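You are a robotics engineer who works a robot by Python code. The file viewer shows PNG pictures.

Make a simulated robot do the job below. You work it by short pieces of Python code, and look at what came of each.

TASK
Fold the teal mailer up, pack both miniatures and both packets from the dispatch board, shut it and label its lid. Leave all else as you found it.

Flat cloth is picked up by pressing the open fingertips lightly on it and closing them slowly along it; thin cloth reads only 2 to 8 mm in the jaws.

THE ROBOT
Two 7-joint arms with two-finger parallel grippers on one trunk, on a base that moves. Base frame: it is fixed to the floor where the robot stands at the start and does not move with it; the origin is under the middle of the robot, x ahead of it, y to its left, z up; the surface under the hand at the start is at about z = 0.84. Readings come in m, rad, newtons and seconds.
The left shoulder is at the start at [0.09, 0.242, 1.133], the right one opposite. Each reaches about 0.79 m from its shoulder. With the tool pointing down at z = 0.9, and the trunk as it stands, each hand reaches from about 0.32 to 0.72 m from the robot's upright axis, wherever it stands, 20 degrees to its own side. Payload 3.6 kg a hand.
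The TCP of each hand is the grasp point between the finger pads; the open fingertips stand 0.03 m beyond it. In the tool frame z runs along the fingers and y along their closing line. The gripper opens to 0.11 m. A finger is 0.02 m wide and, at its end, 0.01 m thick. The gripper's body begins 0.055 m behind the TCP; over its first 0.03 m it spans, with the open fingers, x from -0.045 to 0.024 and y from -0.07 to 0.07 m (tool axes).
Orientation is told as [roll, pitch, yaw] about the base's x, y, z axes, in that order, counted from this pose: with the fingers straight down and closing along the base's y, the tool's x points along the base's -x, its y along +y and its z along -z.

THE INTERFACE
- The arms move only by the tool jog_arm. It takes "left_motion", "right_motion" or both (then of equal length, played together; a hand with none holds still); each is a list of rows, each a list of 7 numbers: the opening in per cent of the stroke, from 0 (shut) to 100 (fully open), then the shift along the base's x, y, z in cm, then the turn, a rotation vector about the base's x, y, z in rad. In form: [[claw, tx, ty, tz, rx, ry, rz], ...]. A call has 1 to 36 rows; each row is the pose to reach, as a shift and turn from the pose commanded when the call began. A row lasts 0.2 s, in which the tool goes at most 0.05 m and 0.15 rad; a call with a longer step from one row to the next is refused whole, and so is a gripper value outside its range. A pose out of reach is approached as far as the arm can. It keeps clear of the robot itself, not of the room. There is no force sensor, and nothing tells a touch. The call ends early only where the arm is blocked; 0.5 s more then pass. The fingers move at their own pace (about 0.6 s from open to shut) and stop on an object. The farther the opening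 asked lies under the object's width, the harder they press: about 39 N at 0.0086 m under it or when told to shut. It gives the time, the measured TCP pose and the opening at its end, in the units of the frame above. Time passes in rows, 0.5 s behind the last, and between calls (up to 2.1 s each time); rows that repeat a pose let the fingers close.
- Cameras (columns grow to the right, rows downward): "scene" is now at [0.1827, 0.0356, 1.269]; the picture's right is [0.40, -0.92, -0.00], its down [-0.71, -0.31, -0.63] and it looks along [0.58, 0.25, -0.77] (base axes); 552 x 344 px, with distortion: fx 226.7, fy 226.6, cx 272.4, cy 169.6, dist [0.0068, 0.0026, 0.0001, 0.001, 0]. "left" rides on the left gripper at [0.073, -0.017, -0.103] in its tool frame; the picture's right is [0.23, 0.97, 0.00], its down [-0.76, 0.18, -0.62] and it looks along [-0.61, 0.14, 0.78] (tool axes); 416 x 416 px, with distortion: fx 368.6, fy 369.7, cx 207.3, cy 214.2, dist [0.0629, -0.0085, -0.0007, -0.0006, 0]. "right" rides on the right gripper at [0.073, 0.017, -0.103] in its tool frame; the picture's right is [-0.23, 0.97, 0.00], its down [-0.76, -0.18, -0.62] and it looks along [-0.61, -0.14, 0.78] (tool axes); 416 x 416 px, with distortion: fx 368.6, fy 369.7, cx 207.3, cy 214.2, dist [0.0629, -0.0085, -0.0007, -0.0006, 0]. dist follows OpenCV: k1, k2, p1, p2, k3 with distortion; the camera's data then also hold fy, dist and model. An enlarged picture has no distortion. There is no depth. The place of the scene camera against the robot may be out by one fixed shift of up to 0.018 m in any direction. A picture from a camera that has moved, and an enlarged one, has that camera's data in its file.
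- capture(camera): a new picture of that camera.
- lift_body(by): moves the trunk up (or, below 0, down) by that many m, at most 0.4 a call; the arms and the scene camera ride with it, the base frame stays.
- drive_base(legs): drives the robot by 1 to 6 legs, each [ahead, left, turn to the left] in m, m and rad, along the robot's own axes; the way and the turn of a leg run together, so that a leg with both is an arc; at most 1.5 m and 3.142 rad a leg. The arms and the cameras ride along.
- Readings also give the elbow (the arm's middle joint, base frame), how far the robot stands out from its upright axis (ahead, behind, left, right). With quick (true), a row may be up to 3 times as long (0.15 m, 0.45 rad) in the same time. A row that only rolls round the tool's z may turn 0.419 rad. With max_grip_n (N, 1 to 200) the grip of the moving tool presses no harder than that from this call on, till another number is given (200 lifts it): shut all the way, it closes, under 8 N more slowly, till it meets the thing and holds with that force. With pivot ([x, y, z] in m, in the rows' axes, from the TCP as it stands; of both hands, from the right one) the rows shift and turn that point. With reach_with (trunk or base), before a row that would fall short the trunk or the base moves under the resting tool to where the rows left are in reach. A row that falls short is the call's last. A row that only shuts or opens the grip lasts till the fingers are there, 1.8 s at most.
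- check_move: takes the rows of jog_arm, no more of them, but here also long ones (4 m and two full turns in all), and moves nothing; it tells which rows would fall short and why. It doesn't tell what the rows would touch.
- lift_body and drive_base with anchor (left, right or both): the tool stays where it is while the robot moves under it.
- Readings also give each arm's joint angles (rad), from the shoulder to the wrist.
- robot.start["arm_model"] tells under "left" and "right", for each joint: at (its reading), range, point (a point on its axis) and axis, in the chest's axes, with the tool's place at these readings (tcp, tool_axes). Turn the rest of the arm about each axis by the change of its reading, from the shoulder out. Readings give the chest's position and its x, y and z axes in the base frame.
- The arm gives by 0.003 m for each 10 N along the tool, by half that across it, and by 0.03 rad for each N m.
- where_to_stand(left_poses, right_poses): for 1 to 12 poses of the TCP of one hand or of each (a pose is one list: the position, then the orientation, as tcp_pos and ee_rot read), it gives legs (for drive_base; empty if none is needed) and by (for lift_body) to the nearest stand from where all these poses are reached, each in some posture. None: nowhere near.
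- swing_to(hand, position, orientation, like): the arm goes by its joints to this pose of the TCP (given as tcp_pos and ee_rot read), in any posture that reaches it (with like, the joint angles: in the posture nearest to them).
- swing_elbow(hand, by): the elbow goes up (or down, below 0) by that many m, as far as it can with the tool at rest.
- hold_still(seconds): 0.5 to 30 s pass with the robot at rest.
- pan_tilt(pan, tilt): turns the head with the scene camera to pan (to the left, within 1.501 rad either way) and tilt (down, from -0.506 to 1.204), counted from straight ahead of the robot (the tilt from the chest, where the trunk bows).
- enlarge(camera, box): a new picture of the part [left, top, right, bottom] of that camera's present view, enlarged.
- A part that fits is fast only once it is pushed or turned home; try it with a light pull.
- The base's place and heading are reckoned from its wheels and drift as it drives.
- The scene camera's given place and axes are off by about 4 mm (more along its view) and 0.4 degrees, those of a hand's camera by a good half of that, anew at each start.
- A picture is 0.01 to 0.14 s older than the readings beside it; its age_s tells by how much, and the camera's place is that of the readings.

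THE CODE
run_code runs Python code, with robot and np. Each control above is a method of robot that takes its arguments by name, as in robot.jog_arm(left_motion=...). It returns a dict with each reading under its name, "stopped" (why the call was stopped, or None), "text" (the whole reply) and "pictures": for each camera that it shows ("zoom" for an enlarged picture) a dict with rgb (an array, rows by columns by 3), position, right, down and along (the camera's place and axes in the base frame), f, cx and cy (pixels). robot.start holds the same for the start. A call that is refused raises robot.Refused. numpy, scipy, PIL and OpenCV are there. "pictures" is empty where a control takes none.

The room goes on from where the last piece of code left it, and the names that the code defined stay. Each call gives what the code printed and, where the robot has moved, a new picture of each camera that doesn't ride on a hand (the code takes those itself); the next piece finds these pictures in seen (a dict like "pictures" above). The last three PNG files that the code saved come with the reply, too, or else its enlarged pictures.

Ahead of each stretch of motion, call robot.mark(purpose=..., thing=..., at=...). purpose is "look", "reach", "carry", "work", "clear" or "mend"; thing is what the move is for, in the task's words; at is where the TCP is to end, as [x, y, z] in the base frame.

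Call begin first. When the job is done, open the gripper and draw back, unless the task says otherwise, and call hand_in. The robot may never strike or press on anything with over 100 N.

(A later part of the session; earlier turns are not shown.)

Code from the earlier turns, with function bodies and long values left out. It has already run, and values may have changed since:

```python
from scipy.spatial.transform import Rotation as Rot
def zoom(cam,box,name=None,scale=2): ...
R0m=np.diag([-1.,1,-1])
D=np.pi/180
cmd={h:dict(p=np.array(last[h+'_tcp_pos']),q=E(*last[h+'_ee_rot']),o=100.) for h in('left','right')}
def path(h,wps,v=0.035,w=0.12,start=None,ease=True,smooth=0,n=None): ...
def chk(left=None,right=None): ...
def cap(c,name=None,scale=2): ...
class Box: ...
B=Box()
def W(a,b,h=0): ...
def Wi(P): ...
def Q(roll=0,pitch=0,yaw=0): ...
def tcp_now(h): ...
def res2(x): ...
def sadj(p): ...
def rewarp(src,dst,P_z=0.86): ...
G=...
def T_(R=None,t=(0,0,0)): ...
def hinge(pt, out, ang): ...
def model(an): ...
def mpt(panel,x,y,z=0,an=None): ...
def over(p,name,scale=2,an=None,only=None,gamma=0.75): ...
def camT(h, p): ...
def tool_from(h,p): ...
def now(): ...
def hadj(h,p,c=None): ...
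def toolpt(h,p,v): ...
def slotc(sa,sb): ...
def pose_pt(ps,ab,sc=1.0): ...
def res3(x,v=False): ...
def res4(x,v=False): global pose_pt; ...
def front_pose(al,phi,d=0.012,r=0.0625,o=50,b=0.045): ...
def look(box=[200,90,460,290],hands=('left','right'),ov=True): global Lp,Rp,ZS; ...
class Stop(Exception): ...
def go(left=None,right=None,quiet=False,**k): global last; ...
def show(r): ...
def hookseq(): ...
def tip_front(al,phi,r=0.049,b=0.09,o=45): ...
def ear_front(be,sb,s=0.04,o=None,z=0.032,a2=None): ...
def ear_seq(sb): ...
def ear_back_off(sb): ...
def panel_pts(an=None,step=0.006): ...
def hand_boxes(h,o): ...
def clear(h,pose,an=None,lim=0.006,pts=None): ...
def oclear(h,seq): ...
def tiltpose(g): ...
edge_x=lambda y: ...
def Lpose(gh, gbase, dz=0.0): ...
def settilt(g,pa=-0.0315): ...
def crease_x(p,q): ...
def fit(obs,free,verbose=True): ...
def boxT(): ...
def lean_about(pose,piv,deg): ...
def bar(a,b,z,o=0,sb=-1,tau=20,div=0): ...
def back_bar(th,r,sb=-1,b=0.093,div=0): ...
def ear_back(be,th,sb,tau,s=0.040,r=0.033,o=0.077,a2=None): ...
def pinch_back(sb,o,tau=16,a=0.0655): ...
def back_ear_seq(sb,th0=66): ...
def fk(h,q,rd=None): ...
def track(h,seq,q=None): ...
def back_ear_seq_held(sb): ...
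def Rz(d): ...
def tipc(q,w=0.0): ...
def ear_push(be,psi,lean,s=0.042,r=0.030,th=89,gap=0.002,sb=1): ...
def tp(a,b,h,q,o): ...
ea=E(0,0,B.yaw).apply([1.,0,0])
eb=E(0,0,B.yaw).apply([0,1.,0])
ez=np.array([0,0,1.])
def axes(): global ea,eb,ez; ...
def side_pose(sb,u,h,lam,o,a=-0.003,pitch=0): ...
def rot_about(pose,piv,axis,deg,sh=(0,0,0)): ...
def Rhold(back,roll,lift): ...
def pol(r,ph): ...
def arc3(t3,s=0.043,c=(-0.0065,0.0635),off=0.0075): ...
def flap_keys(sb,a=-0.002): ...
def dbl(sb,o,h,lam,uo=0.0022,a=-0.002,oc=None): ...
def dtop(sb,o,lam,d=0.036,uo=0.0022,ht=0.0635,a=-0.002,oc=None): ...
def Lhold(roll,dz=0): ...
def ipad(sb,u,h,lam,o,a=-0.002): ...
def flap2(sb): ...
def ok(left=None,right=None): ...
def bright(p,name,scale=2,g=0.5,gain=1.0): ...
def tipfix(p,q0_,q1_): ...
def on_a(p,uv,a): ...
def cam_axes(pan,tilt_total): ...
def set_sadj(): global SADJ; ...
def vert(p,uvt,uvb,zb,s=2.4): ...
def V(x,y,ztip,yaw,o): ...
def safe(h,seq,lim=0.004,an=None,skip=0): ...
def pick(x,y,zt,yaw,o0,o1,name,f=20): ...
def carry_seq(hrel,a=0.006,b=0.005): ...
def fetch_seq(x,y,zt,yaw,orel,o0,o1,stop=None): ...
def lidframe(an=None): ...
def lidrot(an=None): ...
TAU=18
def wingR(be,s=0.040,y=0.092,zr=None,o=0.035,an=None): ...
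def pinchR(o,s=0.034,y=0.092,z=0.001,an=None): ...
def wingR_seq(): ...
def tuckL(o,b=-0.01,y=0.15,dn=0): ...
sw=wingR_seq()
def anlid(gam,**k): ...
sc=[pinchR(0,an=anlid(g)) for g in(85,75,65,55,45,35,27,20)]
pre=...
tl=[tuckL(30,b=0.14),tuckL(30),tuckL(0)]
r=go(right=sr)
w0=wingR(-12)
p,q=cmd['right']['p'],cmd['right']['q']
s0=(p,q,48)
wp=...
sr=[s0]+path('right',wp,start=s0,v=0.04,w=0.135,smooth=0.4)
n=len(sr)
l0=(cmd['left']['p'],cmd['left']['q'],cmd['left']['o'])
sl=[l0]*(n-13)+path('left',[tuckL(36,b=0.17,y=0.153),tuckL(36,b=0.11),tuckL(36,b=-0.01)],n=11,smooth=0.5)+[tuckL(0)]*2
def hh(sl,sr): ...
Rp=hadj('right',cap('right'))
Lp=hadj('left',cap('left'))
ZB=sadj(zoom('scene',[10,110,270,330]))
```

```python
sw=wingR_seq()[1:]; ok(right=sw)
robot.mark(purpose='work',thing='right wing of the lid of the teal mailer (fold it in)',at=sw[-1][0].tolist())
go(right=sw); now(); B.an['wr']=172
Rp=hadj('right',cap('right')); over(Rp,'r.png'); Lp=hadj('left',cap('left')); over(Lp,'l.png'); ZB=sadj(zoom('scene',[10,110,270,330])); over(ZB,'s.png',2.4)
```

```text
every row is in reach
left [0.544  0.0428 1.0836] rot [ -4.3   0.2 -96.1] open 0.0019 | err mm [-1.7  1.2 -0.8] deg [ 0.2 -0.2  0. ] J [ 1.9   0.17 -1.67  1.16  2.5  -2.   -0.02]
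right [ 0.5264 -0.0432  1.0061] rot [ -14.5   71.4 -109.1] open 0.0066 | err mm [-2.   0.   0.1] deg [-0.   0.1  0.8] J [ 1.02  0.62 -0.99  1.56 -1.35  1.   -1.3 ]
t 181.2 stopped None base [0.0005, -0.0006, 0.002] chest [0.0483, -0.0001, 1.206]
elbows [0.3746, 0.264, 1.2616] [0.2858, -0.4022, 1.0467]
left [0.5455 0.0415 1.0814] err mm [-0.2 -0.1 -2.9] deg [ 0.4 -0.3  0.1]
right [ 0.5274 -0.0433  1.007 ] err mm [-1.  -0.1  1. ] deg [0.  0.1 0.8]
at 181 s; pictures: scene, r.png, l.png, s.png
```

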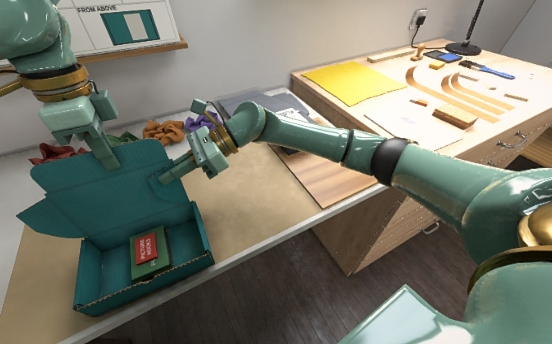

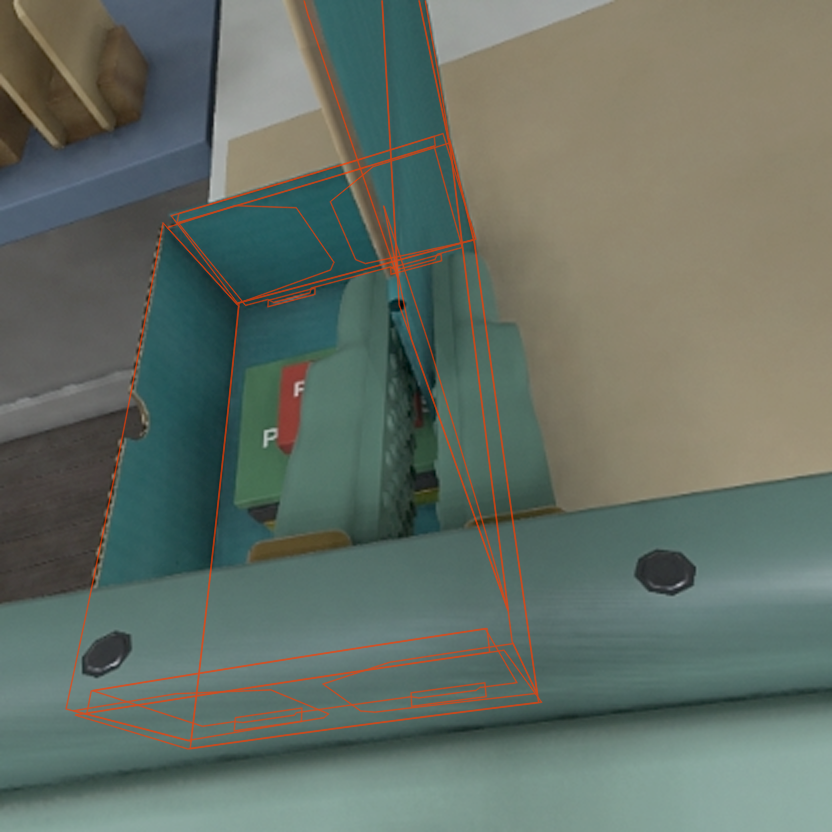

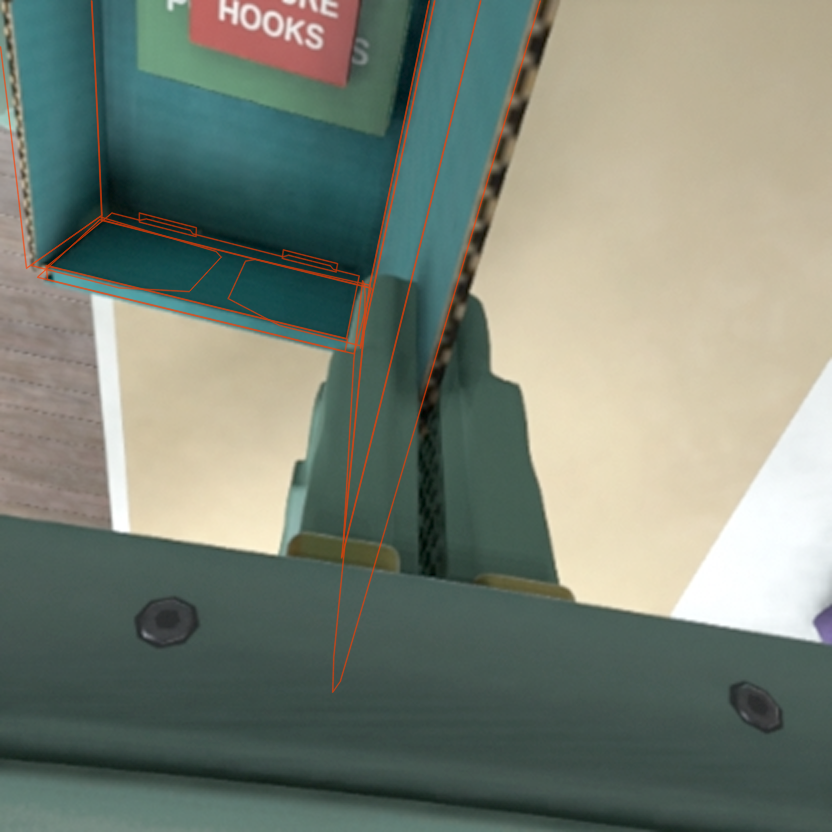

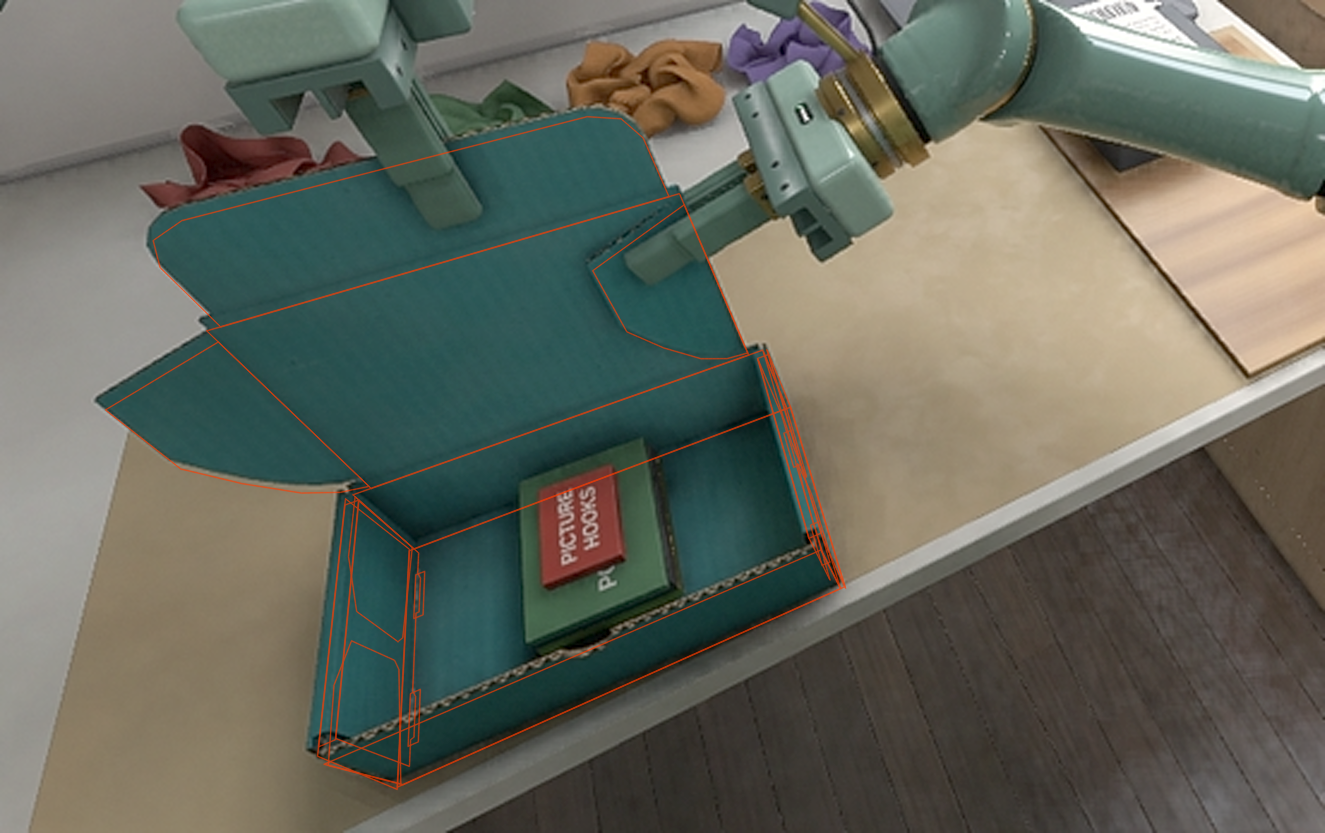

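```python
B.c=B.c+0.0013*ea[:2]; axes()
cmd['left']['p']=cmd['left']['p']+[-0.001,0.0005,-0.0015]
def push_on(panel,x,y,q,an,gap=0.002):
    Pc=mpt(panel,x,y,0,an); n=(mpt(panel,x,y,-0.01,an)-Pc)/0.01; t=q.apply([0,0,-1.])
    return (Pc+n*(gap-(tipc(q)@n).min())-0.03*t,q,0)
def wingL(be,psi,lean,x=0.037,y=0.094,an=None,pitch=0):
    an={**(an or B.an),'wl':be}; q=Rot.from_rotvec(eb*pitch*D)*Rz(psi)*Q(roll=-lean,yaw=-90)
    return push_on('wl',x,-y,q,an)
kw=[(-12,0,33,0.039,0.090,4),(12,2,33,0.039,0.090,4),(36,5,33,0.038,0.091,3),(60,8,33,0.037,0.092,2),(82,10,33,0.036,0.093,1),(101,11,33,0.035,0.094,0)]
swl=[wingL(be,ps,le,x,y,pitch=pt) for be,ps,le,x,y,pt in kw]
l0=(cmd['left']['p'],cmd['left']['q'],26)
wp=[tuckL(26,b=0.10,y=0.152),(tuckL(26,b=0.155,y=0.150)[0]+0.012*ea+0.008*eb,Rot.from_rotvec(eb*4*D)*Q(roll=-17,yaw=-90),10),(swl[0][0]+0.03*ez+0.016*eb+0.006*ea,swl[0][1],0),swl[0]]
sl=[l0]+path('left',wp,start=l0,v=0.04,w=0.12,smooth=0.3)
sl2=path('left',swl[1:],start=swl[0],v=0.014)
H,yl,nl=lidframe(); Rw=(cmd['right']['p'].copy(),cmd['right']['q'],0); tipR=Rw[0]+0.03*Rw[1].apply([0,0,-1.])
Rw=rot_about(Rw,tipR-0.012*eb,yl,1.8)
print(len(sl),safe('left',sl,0.004)); 
for k,p in zip(kw,swl): print(k[0],clear('left',p,{**B.an,'wl':max(0,k[0])},lim=0.012))
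for q,pts in track('left',sl+sl2)[len(sl)-1::3]: print(np.round(q,2),np.round(pts[3],3))
ok(left=sl+sl2,right=[Rw]*(len(sl)+len(sl2)))
robot.mark(purpose='reach',thing='left wing of the lid of the teal mailer',at=sl[-1][0].tolist())
go(left=sl,right=[Rw],quiet=True)
Lp=hadj('left',cap('left')); over(Lp,'l.png'); Rp=hadj('right',cap('right')); over(Rp,'r.png'); ZB=sadj(zoom('scene',[0,110,260,330])); over(ZB,'s.png',2.4); now()
```

```text
11 {}
-12 {'f-:wl': 11, 'F-:wl': 6}
12 {'f+:wl': 11, 'f-:wl': 2, 'F-:wl': 8}
36 {'f+:wl': 10, 'f-:wl': 2}
60 {'f+:wl': 8, 'f-:wl': 3}
82 {'f+:wl': 5, 'f-:wl': 2}
101 {'f+:wl': 3, 'f-:wl': 2}
[ 1.56  0.65 -1.38  1.13  2.54 -1.77 -0.66] [0.331 0.407 1.171]
[ 1.54  0.79 -1.38  1.37  2.47 -1.65 -0.57] [0.305 0.443 1.171]
[ 1.53  0.89 -1.39  1.64  2.32 -1.47 -0.41] [0.283 0.467 1.172]
every row is in reach
left [0.5815 0.202  1.0188] err mm [ 2.  -1.1  0.2] deg [ 0.4 -0.   0.2]
right [ 0.5281 -0.0439  1.0075] err mm [-0.8 -0.6  1.5] deg [0.  0.1 0. ]
at 184 s; pictures: scene, l.png, r.png, s.png
```

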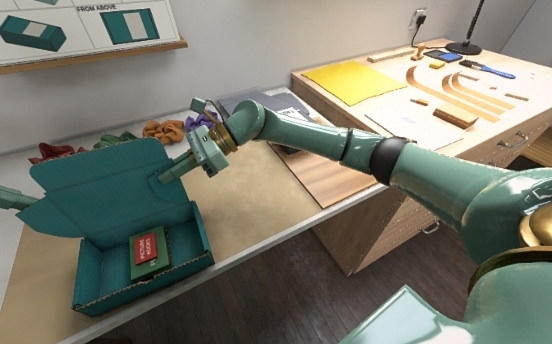

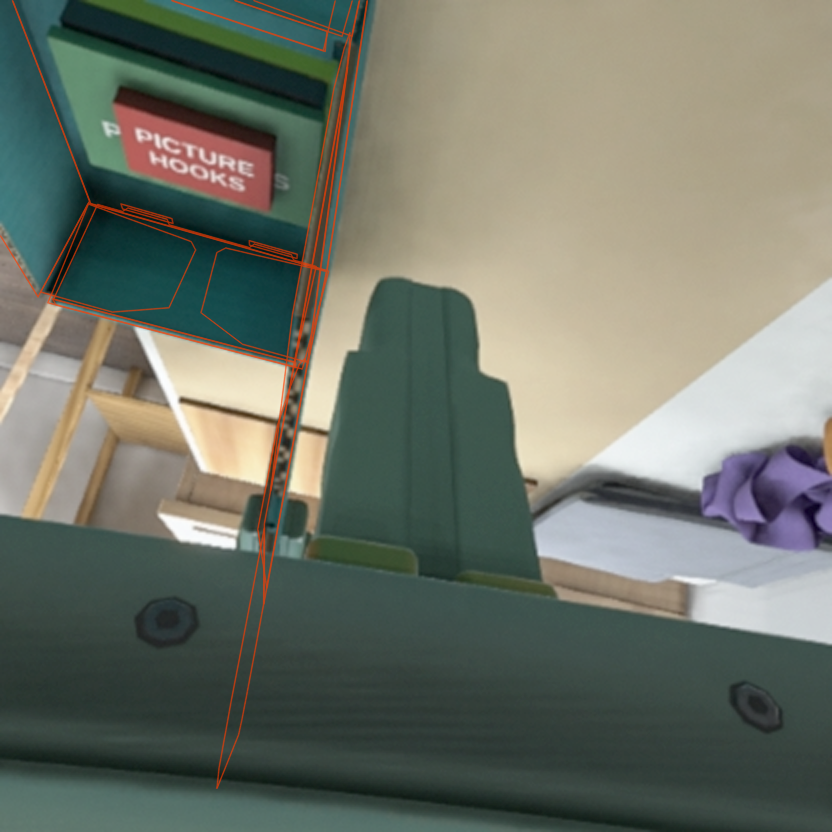

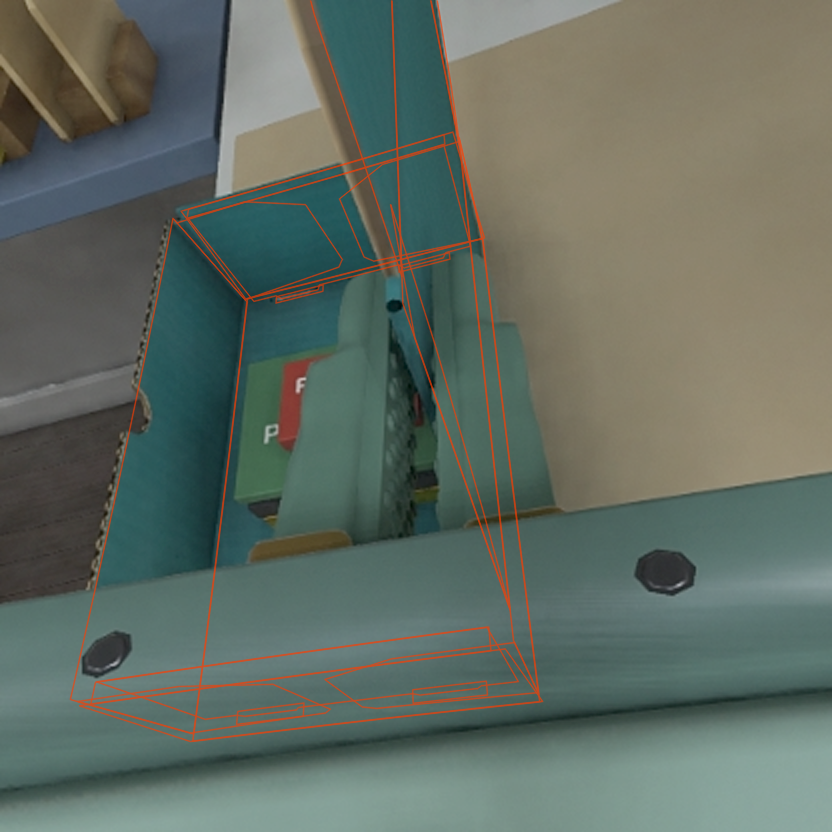

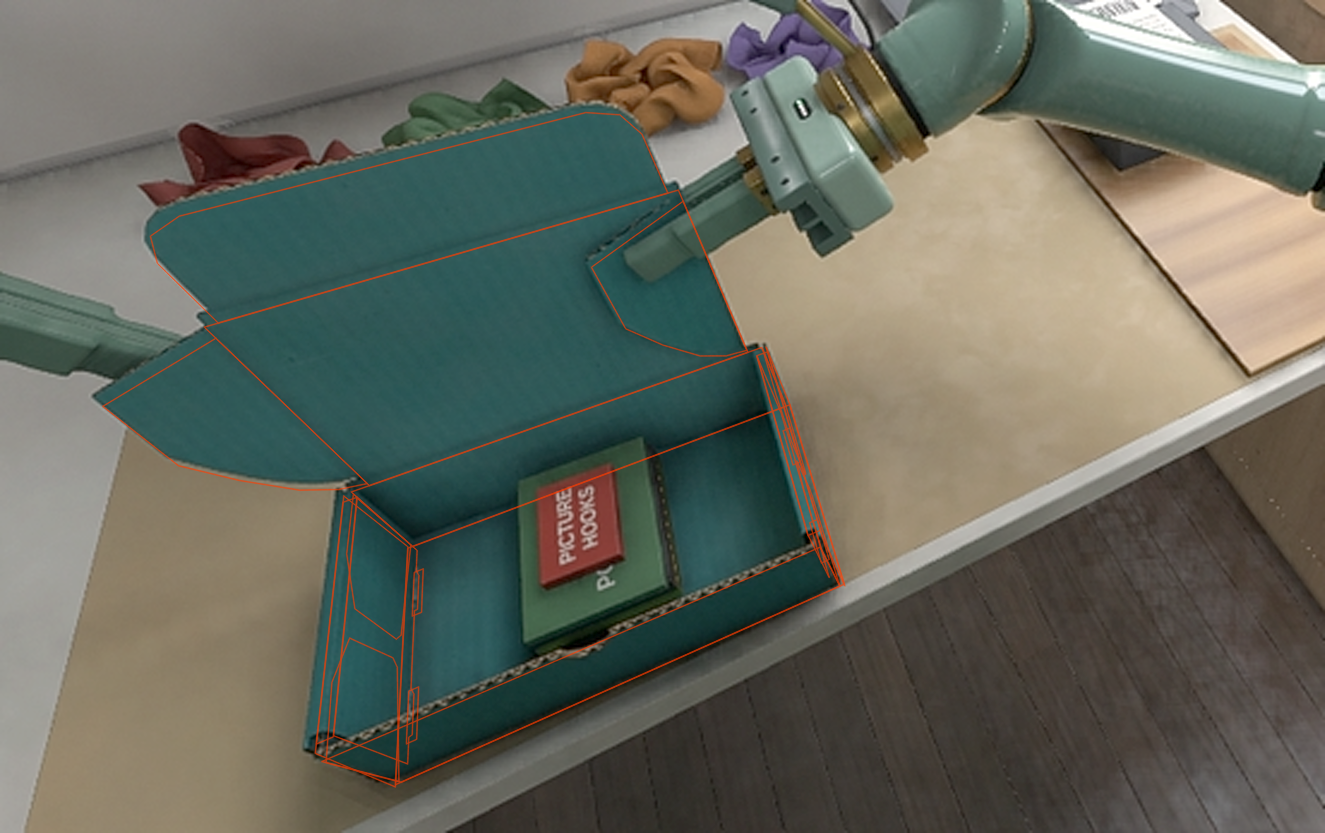

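```python
cmd['left']['p']=cmd['left']['p']+[0.001,-0.0007,0]
sl2=path('left',swl[1:],v=0.014)
robot.mark(purpose='work',thing='left wing of the lid of the teal mailer (fold it in)',at=sl2[-1][0].tolist())
go(left=sl2); B.an['wl']=101
Lp=hadj('left',cap('left')); over(Lp,'l.png'); Rp=hadj('right',cap('right')); over(Rp,'r.png'); ZB=sadj(zoom('scene',[0,110,260,330])); over(ZB,'s.png',2.4); now()
```

```text
left [0.5132 0.1779 1.0306] rot [  0.1 -33.  -84.7] open 0.0001 | err mm [-0.9  0.3  3.3] deg [ 0.  -0.1  0.4] J [ 1.54  0.9  -1.39  1.71  2.26 -1.42 -0.33]
right [ 0.5274 -0.0453  1.0061] rot [ -15.4   71.4 -108.5] open 0.0063 | err mm [-1.5 -2.   0.1] deg [-0.1  0.4  0.4] J [ 1.04  0.61 -1.    1.53 -1.33  1.04 -1.34]
t 185.8 stopped None base [0.0005, -0.0006, 0.002] chest [0.0482, -0.0006, 1.2029]
elbows [0.2855, 0.4679, 1.1727] [0.2912, -0.398, 1.0474]
left [0.5151 0.179  1.0303] err mm [1.  1.3 3. ] deg [ 0.3 -0.   0.4]
right [ 0.5274 -0.0446  1.0073] err mm [-1.5 -1.3  1.3] deg [-0.1  0.5  0.6]
at 186 s; pictures: scene, l.png, r.png, s.png
```

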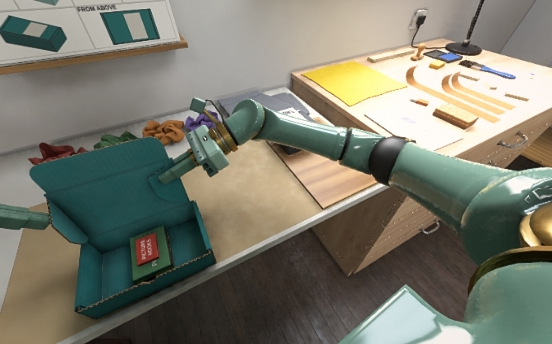

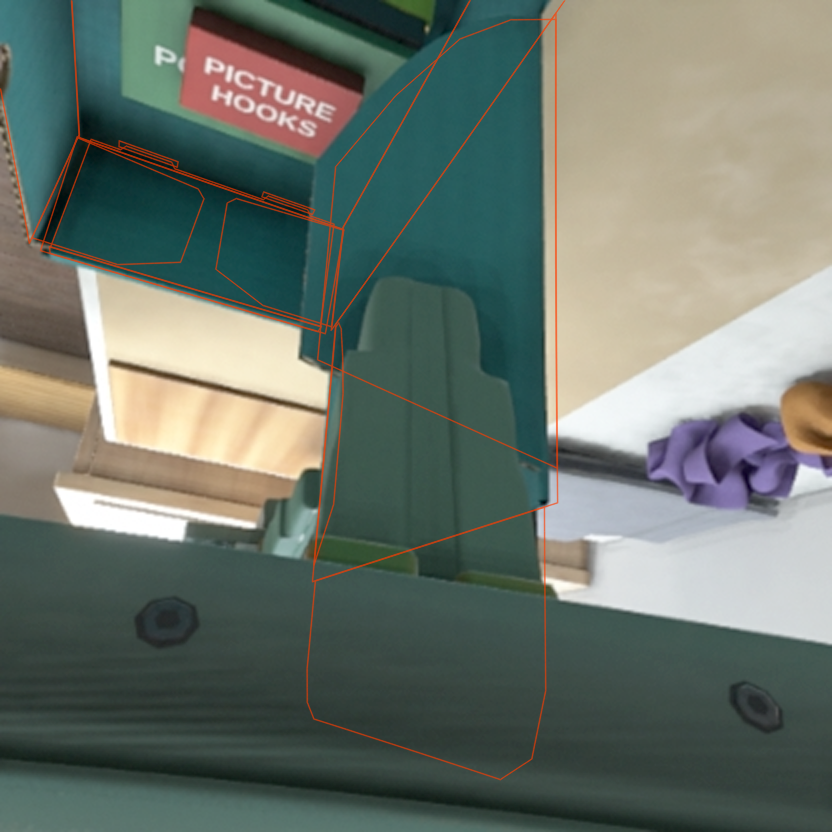

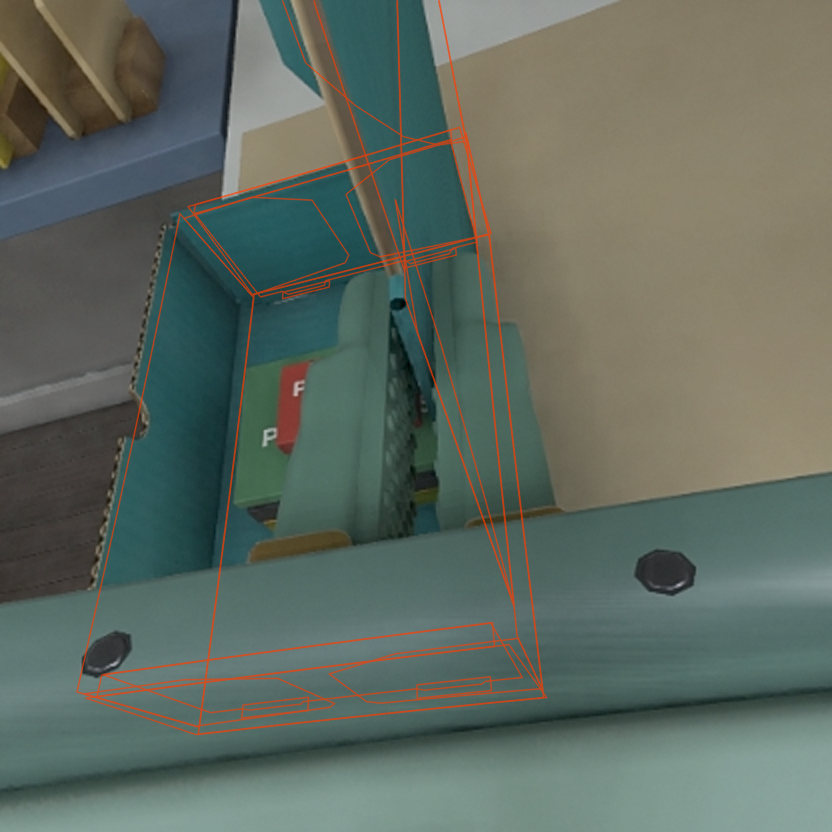

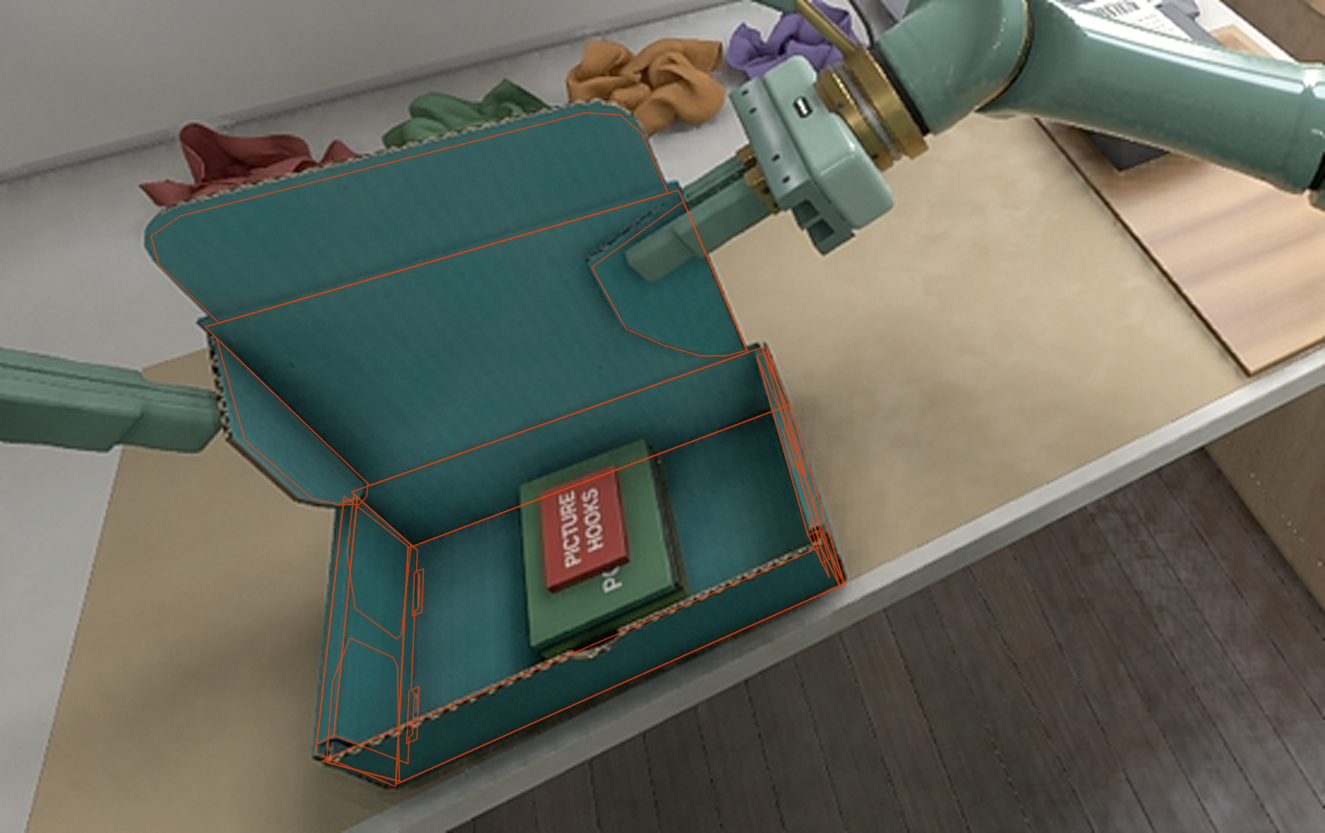

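```python
B.yaw+=0.010; B.c=B.c+[-0.0012,-0.0008]; axes(); H,yl,nl=lidframe(); g0=180-B.an['b']-B.an['lid']; print(g0,Wi(H))
Rg=(cmd['right']['p'].copy(),cmd['right']['q'],0); Hp=H-np.array([-0.0012,0,0.001])
def Rlid(gam): return rot_about(Rg,Hp,eb,-(g0-gam),(0,0,-0.0007*min(1,(g0-gam)/20)))
Lg=(cmd['left']['p'].copy(),cmd['left']['q'],0); Rt=Lg[1].as_matrix()@R0m; cL=np.array([-0.01,0,0.03])
def Llid(gam):
    P=Lg[0]+Rt@cL; Hl=H-np.array([0,0,0.003]); P=Hl+Rot.from_rotvec(-eb*(g0-gam)*D).apply(P-Hl)-0.001*eb*min(1,(g0-gam)/20)
    q=Rot.from_rotvec(-eb*(g0-gam)*0.25*D)*Lg[1]; return (P-(q.as_matrix()@R0m)@cL,q,0)
gs=[92,87,80.5,73.5,66.5,59.5,52.5,45.5,39.5,36,35]
sr=[Rlid(g) for g in gs]; sl=[Llid(g) for g in gs]
for g,a,b in list(zip(gs,sl,sr))[::2]: 
    an=anlid(g); print(g,clear('left',a,an,lim=0.012),{k:v for k,v in clear('right',b,an,lim=0.015).items() if k.split(':')[1] not in('wr','lid')})
print(np.round(track('left',sl)[-1][1][3],3)); ok(left=sl,right=sr)
robot.mark(purpose='work',thing='lid of the teal mailer (lower it, wings inside the side walls)',at=sr[-1][0].tolist())
go(left=sl,right=sr); B.an=anlid(35)
Lp=hadj('left',cap('left')); over(Lp,'l.png'); Rp=hadj('right',cap('right')); over(Rp,'r.png'); ZB=sadj(zoom('scene',[0,150,260,340])); over(ZB,'s.png',2.4); now()
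```

```text
94.5 [ 0.0696 -0.      0.0618]
92 {'f+:wl': 3, 'f-:wl': 3} {}
80.5 {'f+:wl': 2, 'f-:wl': 2} {}
66.5 {'f+:wl': 2, 'f-:wl': 1} {}
52.5 {'f+:wl': 1, 'f-:wl': 1, 'F+:wl': 12} {}
39.5 {'f+:wl': 1, 'f-:wl': 1, 'F+:wl': 11} {}
35 {'f+:wl': 1, 'f-:wl': 1, 'F+:wl': 11} {}
[0.204 0.516 1.14 ]
every row is in reach
left [0.4282 0.1874 0.9525] rot [ 18.1 -34.7 -95. ] open 0.0001 | err mm [-2.7  2.7  0.8] deg [-0.3 -0.2  0.2] J [ 1.25  1.18 -1.41  2.17  1.65 -0.92 -0.38]
right [ 0.4379 -0.0343  0.9622] rot [ 76.6  32.5 -27.3] open 0.0063 | err mm [-1.   0.3  2.7] deg [-0.1 -0.1 -0.2] J [ 0.67  0.78 -1.01  2.02 -1.67  0.36 -1.81]
t 188.5 stopped None base [0.0005, -0.0006, 0.002] chest [0.0465, 0.0, 1.2052]
elbows [0.2011, 0.5184, 1.1452] [0.2012, -0.4428, 1.0085]
left [0.4308 0.1864 0.9518] err mm [-0.1  1.7  0.2] deg [-0.1 -0.1  0.2]
right [ 0.4371 -0.0353  0.9599] err mm [-1.8 -0.7  0.4] deg [-0.1  0.1 -0.1]
at 188 s; pictures: scene, l.png, r.png, s.png
```

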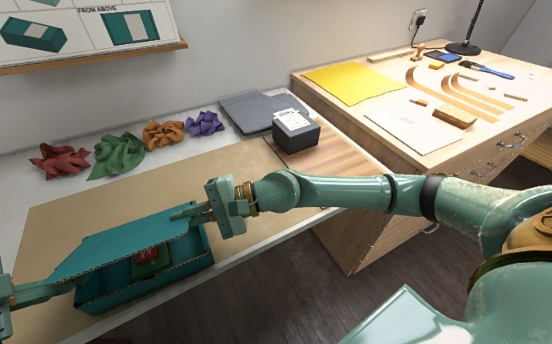

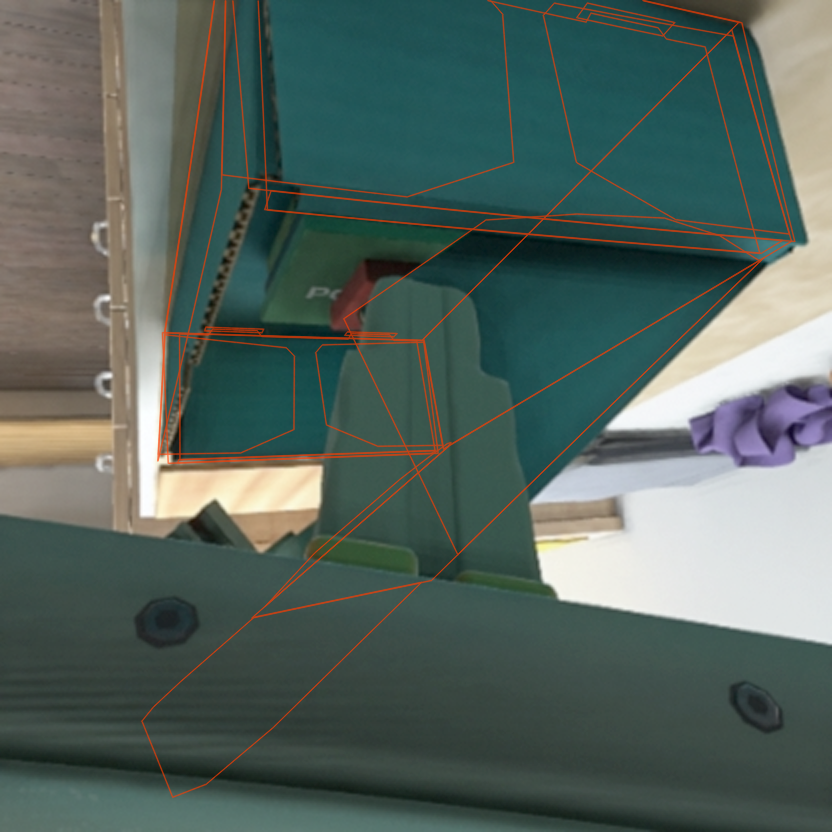

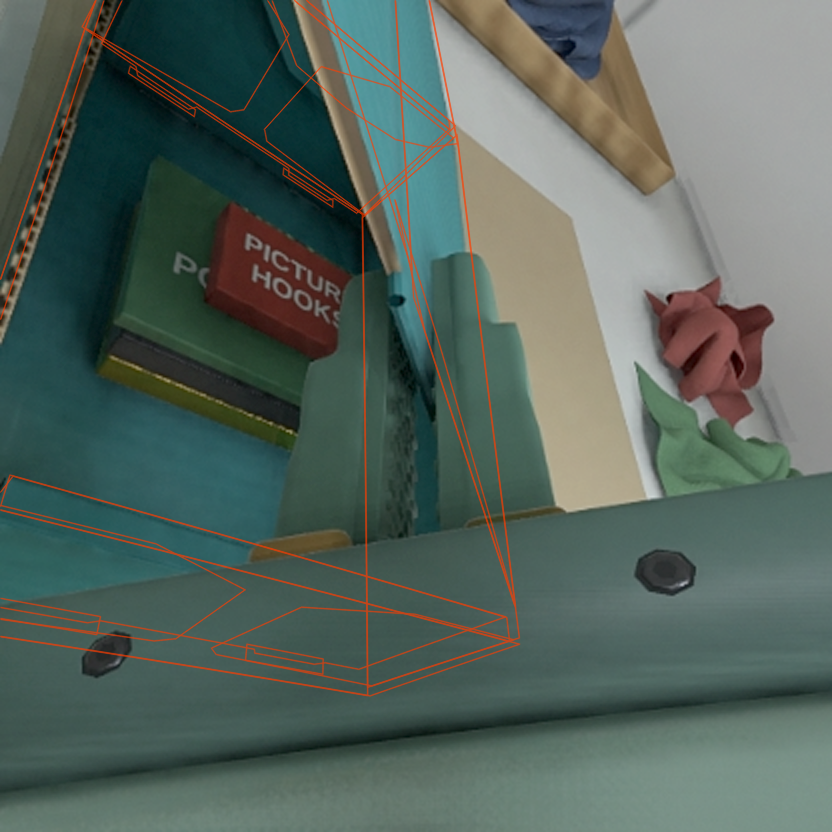

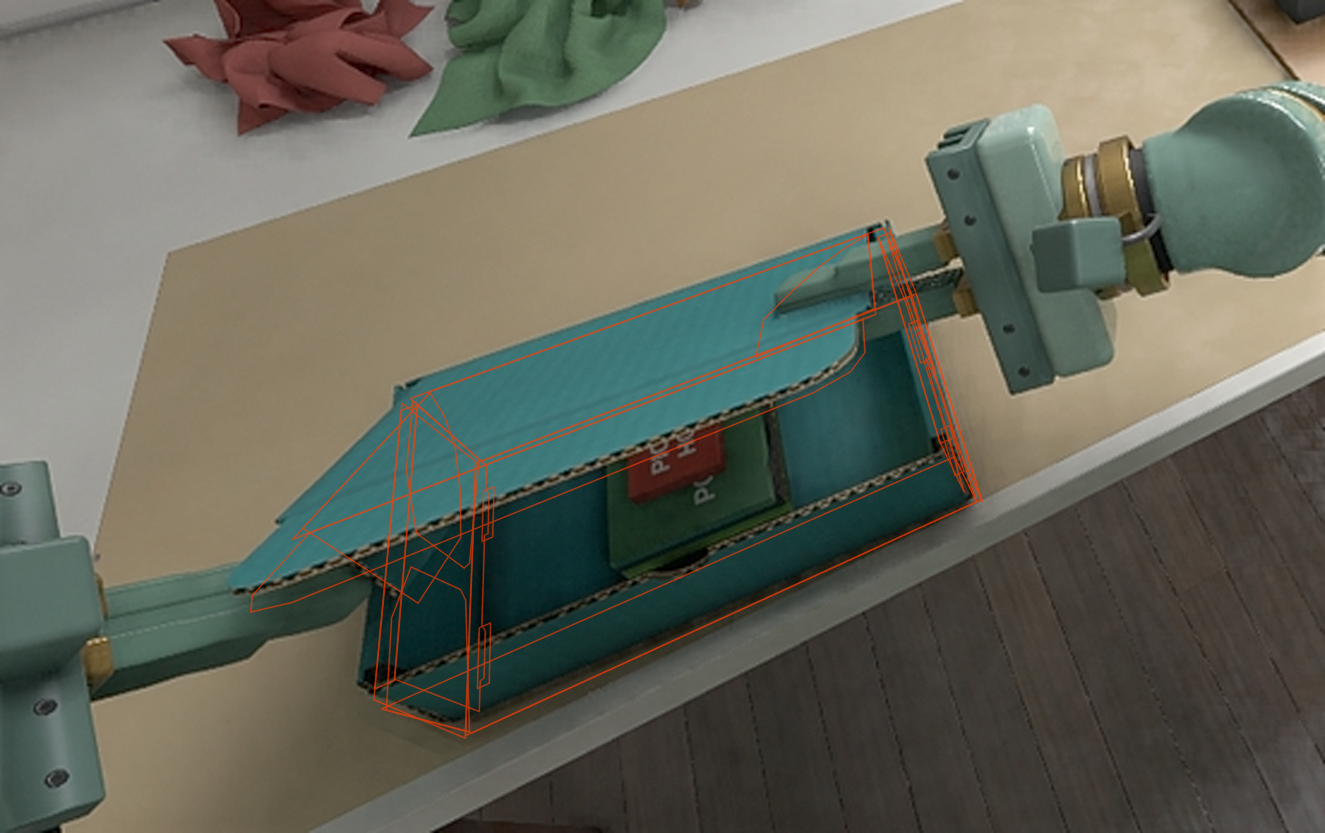

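```python
obs=[(ZB,2.4,'lid',(0.1285,0.1017,-0.002),(277,521)),(ZB,2.4,'lid',(0.1285,-0.1017,-0.002),(868,309)),(ZB,2.4,'lid',(0,0.1017,-0.002),(420,380)),(ZB,2.4,'lid',(0,-0.1017,-0.002),(869,228)),
(ZB,2.4,'f',(0.0625,-0.1103),(368,688)),(ZB,2.4,'f',(0.0625,0.1103),(941,457)),(ZB,2.4,'f',(0,-0.1103,-0.002),(463,725)),(ZB,2.4,'f',(0,0.1103,-0.002),(971,494)),
(Lp,2,'ol',(0.063,-0.067,-0.002),(805,240)),(Lp,2,'ol',(0.063,0.067,-0.002),(277,178)),(Lp,2,'ol',(0,-0.067,-0.002),(757,30)),(Lp,2,'f',(0.0625,-0.1103),(250,188)),(Lp,2,'f',(0.0625,0.1103),(168,458))]
sv=(B.c.copy(),B.yaw,dict(B.an))
fit(obs,['x','y','yaw','f','b','lid','roll','tilt','dz'])
print('gamma',180-B.an['b']-B.an['lid']-B.an['tilt']*-1,Wi(mpt('lid',0.1285,0.04)),Wi(mpt('f',0.0625,0)))
over(Lp,'l.png'); over(Rp,'r.png'); over(ZB,'s.png',2.4);
```

```text
{'x': 0.4653, 'y': 0.06, 'yaw': -0.1132, 'f': 86.6022, 'b': 88.5736, 'lid': 54.8792, 'roll': -0.2191, 'tilt': 0.5602, 'dz': 0.686} res [[0.5, 1.2], [-0.5, -1.4], [3.4, 0.5], [-1.2, 0.3], [3.3, 3.2], [2.9, -1.6], [1.8, 1.3], [0.9, 4.3], [4.2, 2.2], [-1.3, 0.7], [1.5, -1.9], [2.1, 0.2], [-2.7, 1.9]]
gamma 37.107303910455805 [-0.0373  0.0408  0.1397] [-0.0707  0.0002  0.0634]
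at 188 s; pictures: l.png, r.png, s.png
```

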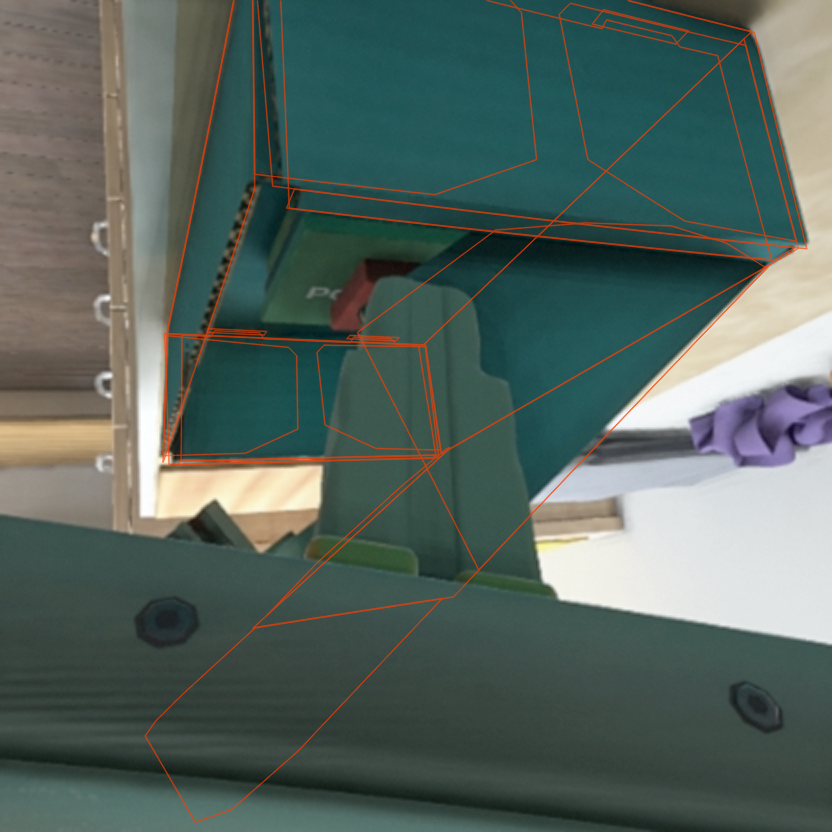

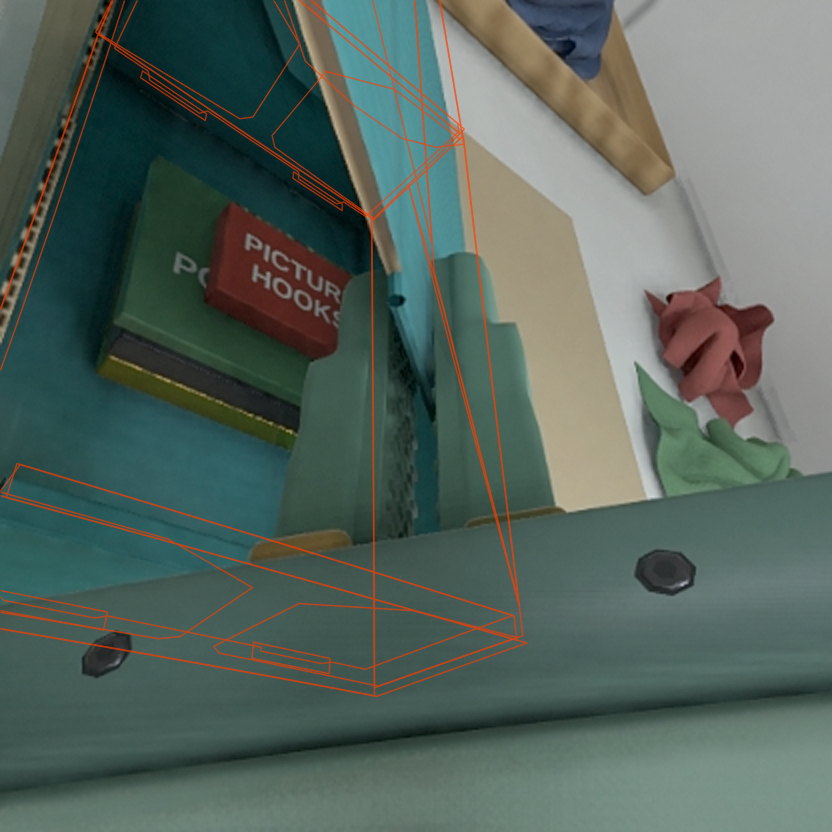

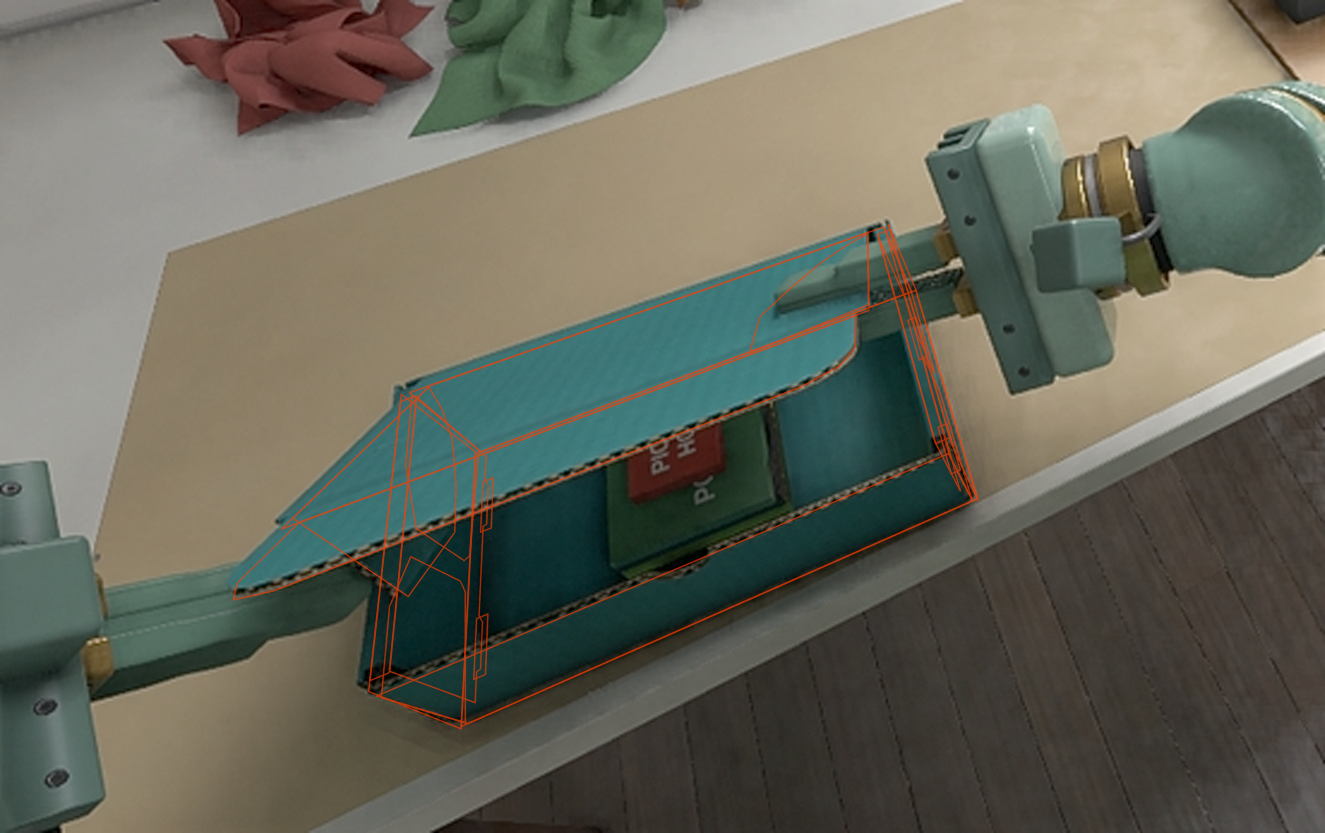

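```python
B.c=np.array([0.4645,0.0603]); B.yaw=-0.110; axes(); B.an.update(b=88,lid=56,roll=0,tilt=0,dz=0,f=86,wl=90)
cmd['left']['p']=cmd['left']['p']+[-0.001,0.0015,0.001]
def tuckP(ta,s,lean,out=0,an=None,b=0.035,gap=0.002):
    an={**(an or B.an),'tuck':ta}; q=Rot.from_rotvec(-eb*lean*D)*Q(roll=-out,yaw=-90)
    return push_on('tuck',s,b,q,an,gap)
print(Wi(mpt('tuck',0.03,0.035)))
kt=[(-16,0.033,0,4),(5,0.033,0,2),(27,0.033,3,0),(48,0.032,9,0),(68,0.031,15,0),(86,0.030,21,0),(101,0.029,25,0)]
st=[tuckP(*k) for k in kt]
p,q=cmd['left']['p'],cmd['left']['q']
wp=[(p+0.014*eb+0.006*ez,q,0),tp(-0.04,0.135,0.145,Rot.from_rotvec(-eb*8*D)*Q(roll=-22,yaw=-86),0),tp(-0.05,0.11,0.182,Q(roll=-13,yaw=-90),0),(st[0][0]+0.012*ez+0.02*eb,st[0][1],0),st[0]]
sl=path('left',wp,v=0.035,w=0.12,smooth=0.3); sl2=path('left',st[1:],start=st[0],v=0.015,w=0.1)
print(len(sl),len(sl2),safe('left',sl,0.005,skip=1))
for k,p_ in zip(kt,st): print(k[0],clear('left',p_,{**B.an,'tuck':max(0,k[0])},lim=0.012))
Rc=(cmd['right']['p'],cmd['right']['q'],0); print('gap',hh(sl+sl2,[Rc]*40))
for q_,pts in track('left',sl+sl2)[::4]: print(np.round(q_,2),np.round(pts[3],3))
ok(left=sl+sl2)
robot.mark(purpose='reach',thing='tuck flap of the teal mailer',at=sl[-1][0].tolist())
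go(left=sl,quiet=True)
robot.mark(purpose='work',thing='tuck flap of the teal mailer (fold it in)',at=sl2[-1][0].tolist())
go(left=sl2); B.an['tuck']=101
Lp=hadj('left',cap('left')); over(Lp,'l.png'); Rp=hadj('right',cap('right')); over(Rp,'r.png'); ZB=sadj(zoom('scene',[0,150,260,340])); over(ZB,'s.png',2.4); now()
```

```text
[-0.0604  0.0352  0.1556]
9 8 {}
-16 {}
5 {'f+:tuck': 7, 'f-:tuck': 2}
27 {'f+:tuck': 4, 'f-:tuck': 1}
48 {'f+:tuck': 1, 'f-:tuck': 2}
68 {'f+:tuck': 2, 'f-:tuck': 4}
86 {'f+:tuck': 2, 'f-:tuck': 6}
101 {'f+:tuck': 3, 'f-:tuck': 8}
gap 0.095
[ 1.27  1.2  -1.4   2.15  1.71 -0.94 -0.42] [0.196 0.521 1.148]
[ 1.67  0.98 -1.47  2.05  2.22 -1.66 -0.1 ] [0.264 0.484 1.199]
[ 1.82  0.6  -1.61  1.98  2.25 -1.8   0.26] [0.338 0.393 1.233]
[ 1.78  0.6  -1.68  2.16  2.   -1.77  0.44] [0.34  0.393 1.222]
[ 1.7   0.61 -1.75  2.34  1.56 -1.78  0.65] [0.337 0.398 1.197]
every row is in reach
left [0.3971 0.1019 0.9873] rot [ 25.2  -0.1 -96.4] open 0.0001 | err mm [-2.9 -0.9  1.9] deg [-0.1 -0.2 -0.1] J [ 1.71  0.61 -1.75  2.35  1.57 -1.79  0.67]
right [ 0.4396 -0.0365  0.959 ] rot [ 76.3  31.9 -28.1] open 0.0065 | err mm [ 0.7 -1.9 -0.5] deg [-0.7 -0.5 -0.8] J [ 0.67  0.78 -1.02  2.01 -1.7   0.36 -1.79]
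t 192.7 stopped None base [0.0005, -0.0006, 0.002] chest [0.0462, 0.0, 1.2052]
elbows [0.3384, 0.3933, 1.1989] [0.2017, -0.4458, 1.0059]
left [0.3983 0.1021 0.9892] err mm [-1.7 -0.8  3.8] deg [-0.  -0.3  0.2]
right [ 0.4386 -0.0356  0.9579] err mm [-0.4 -1.1 -1.6] deg [-0.6 -0.6 -0.7]
at 193 s; pictures: scene, l.png, r.png, s.png
```

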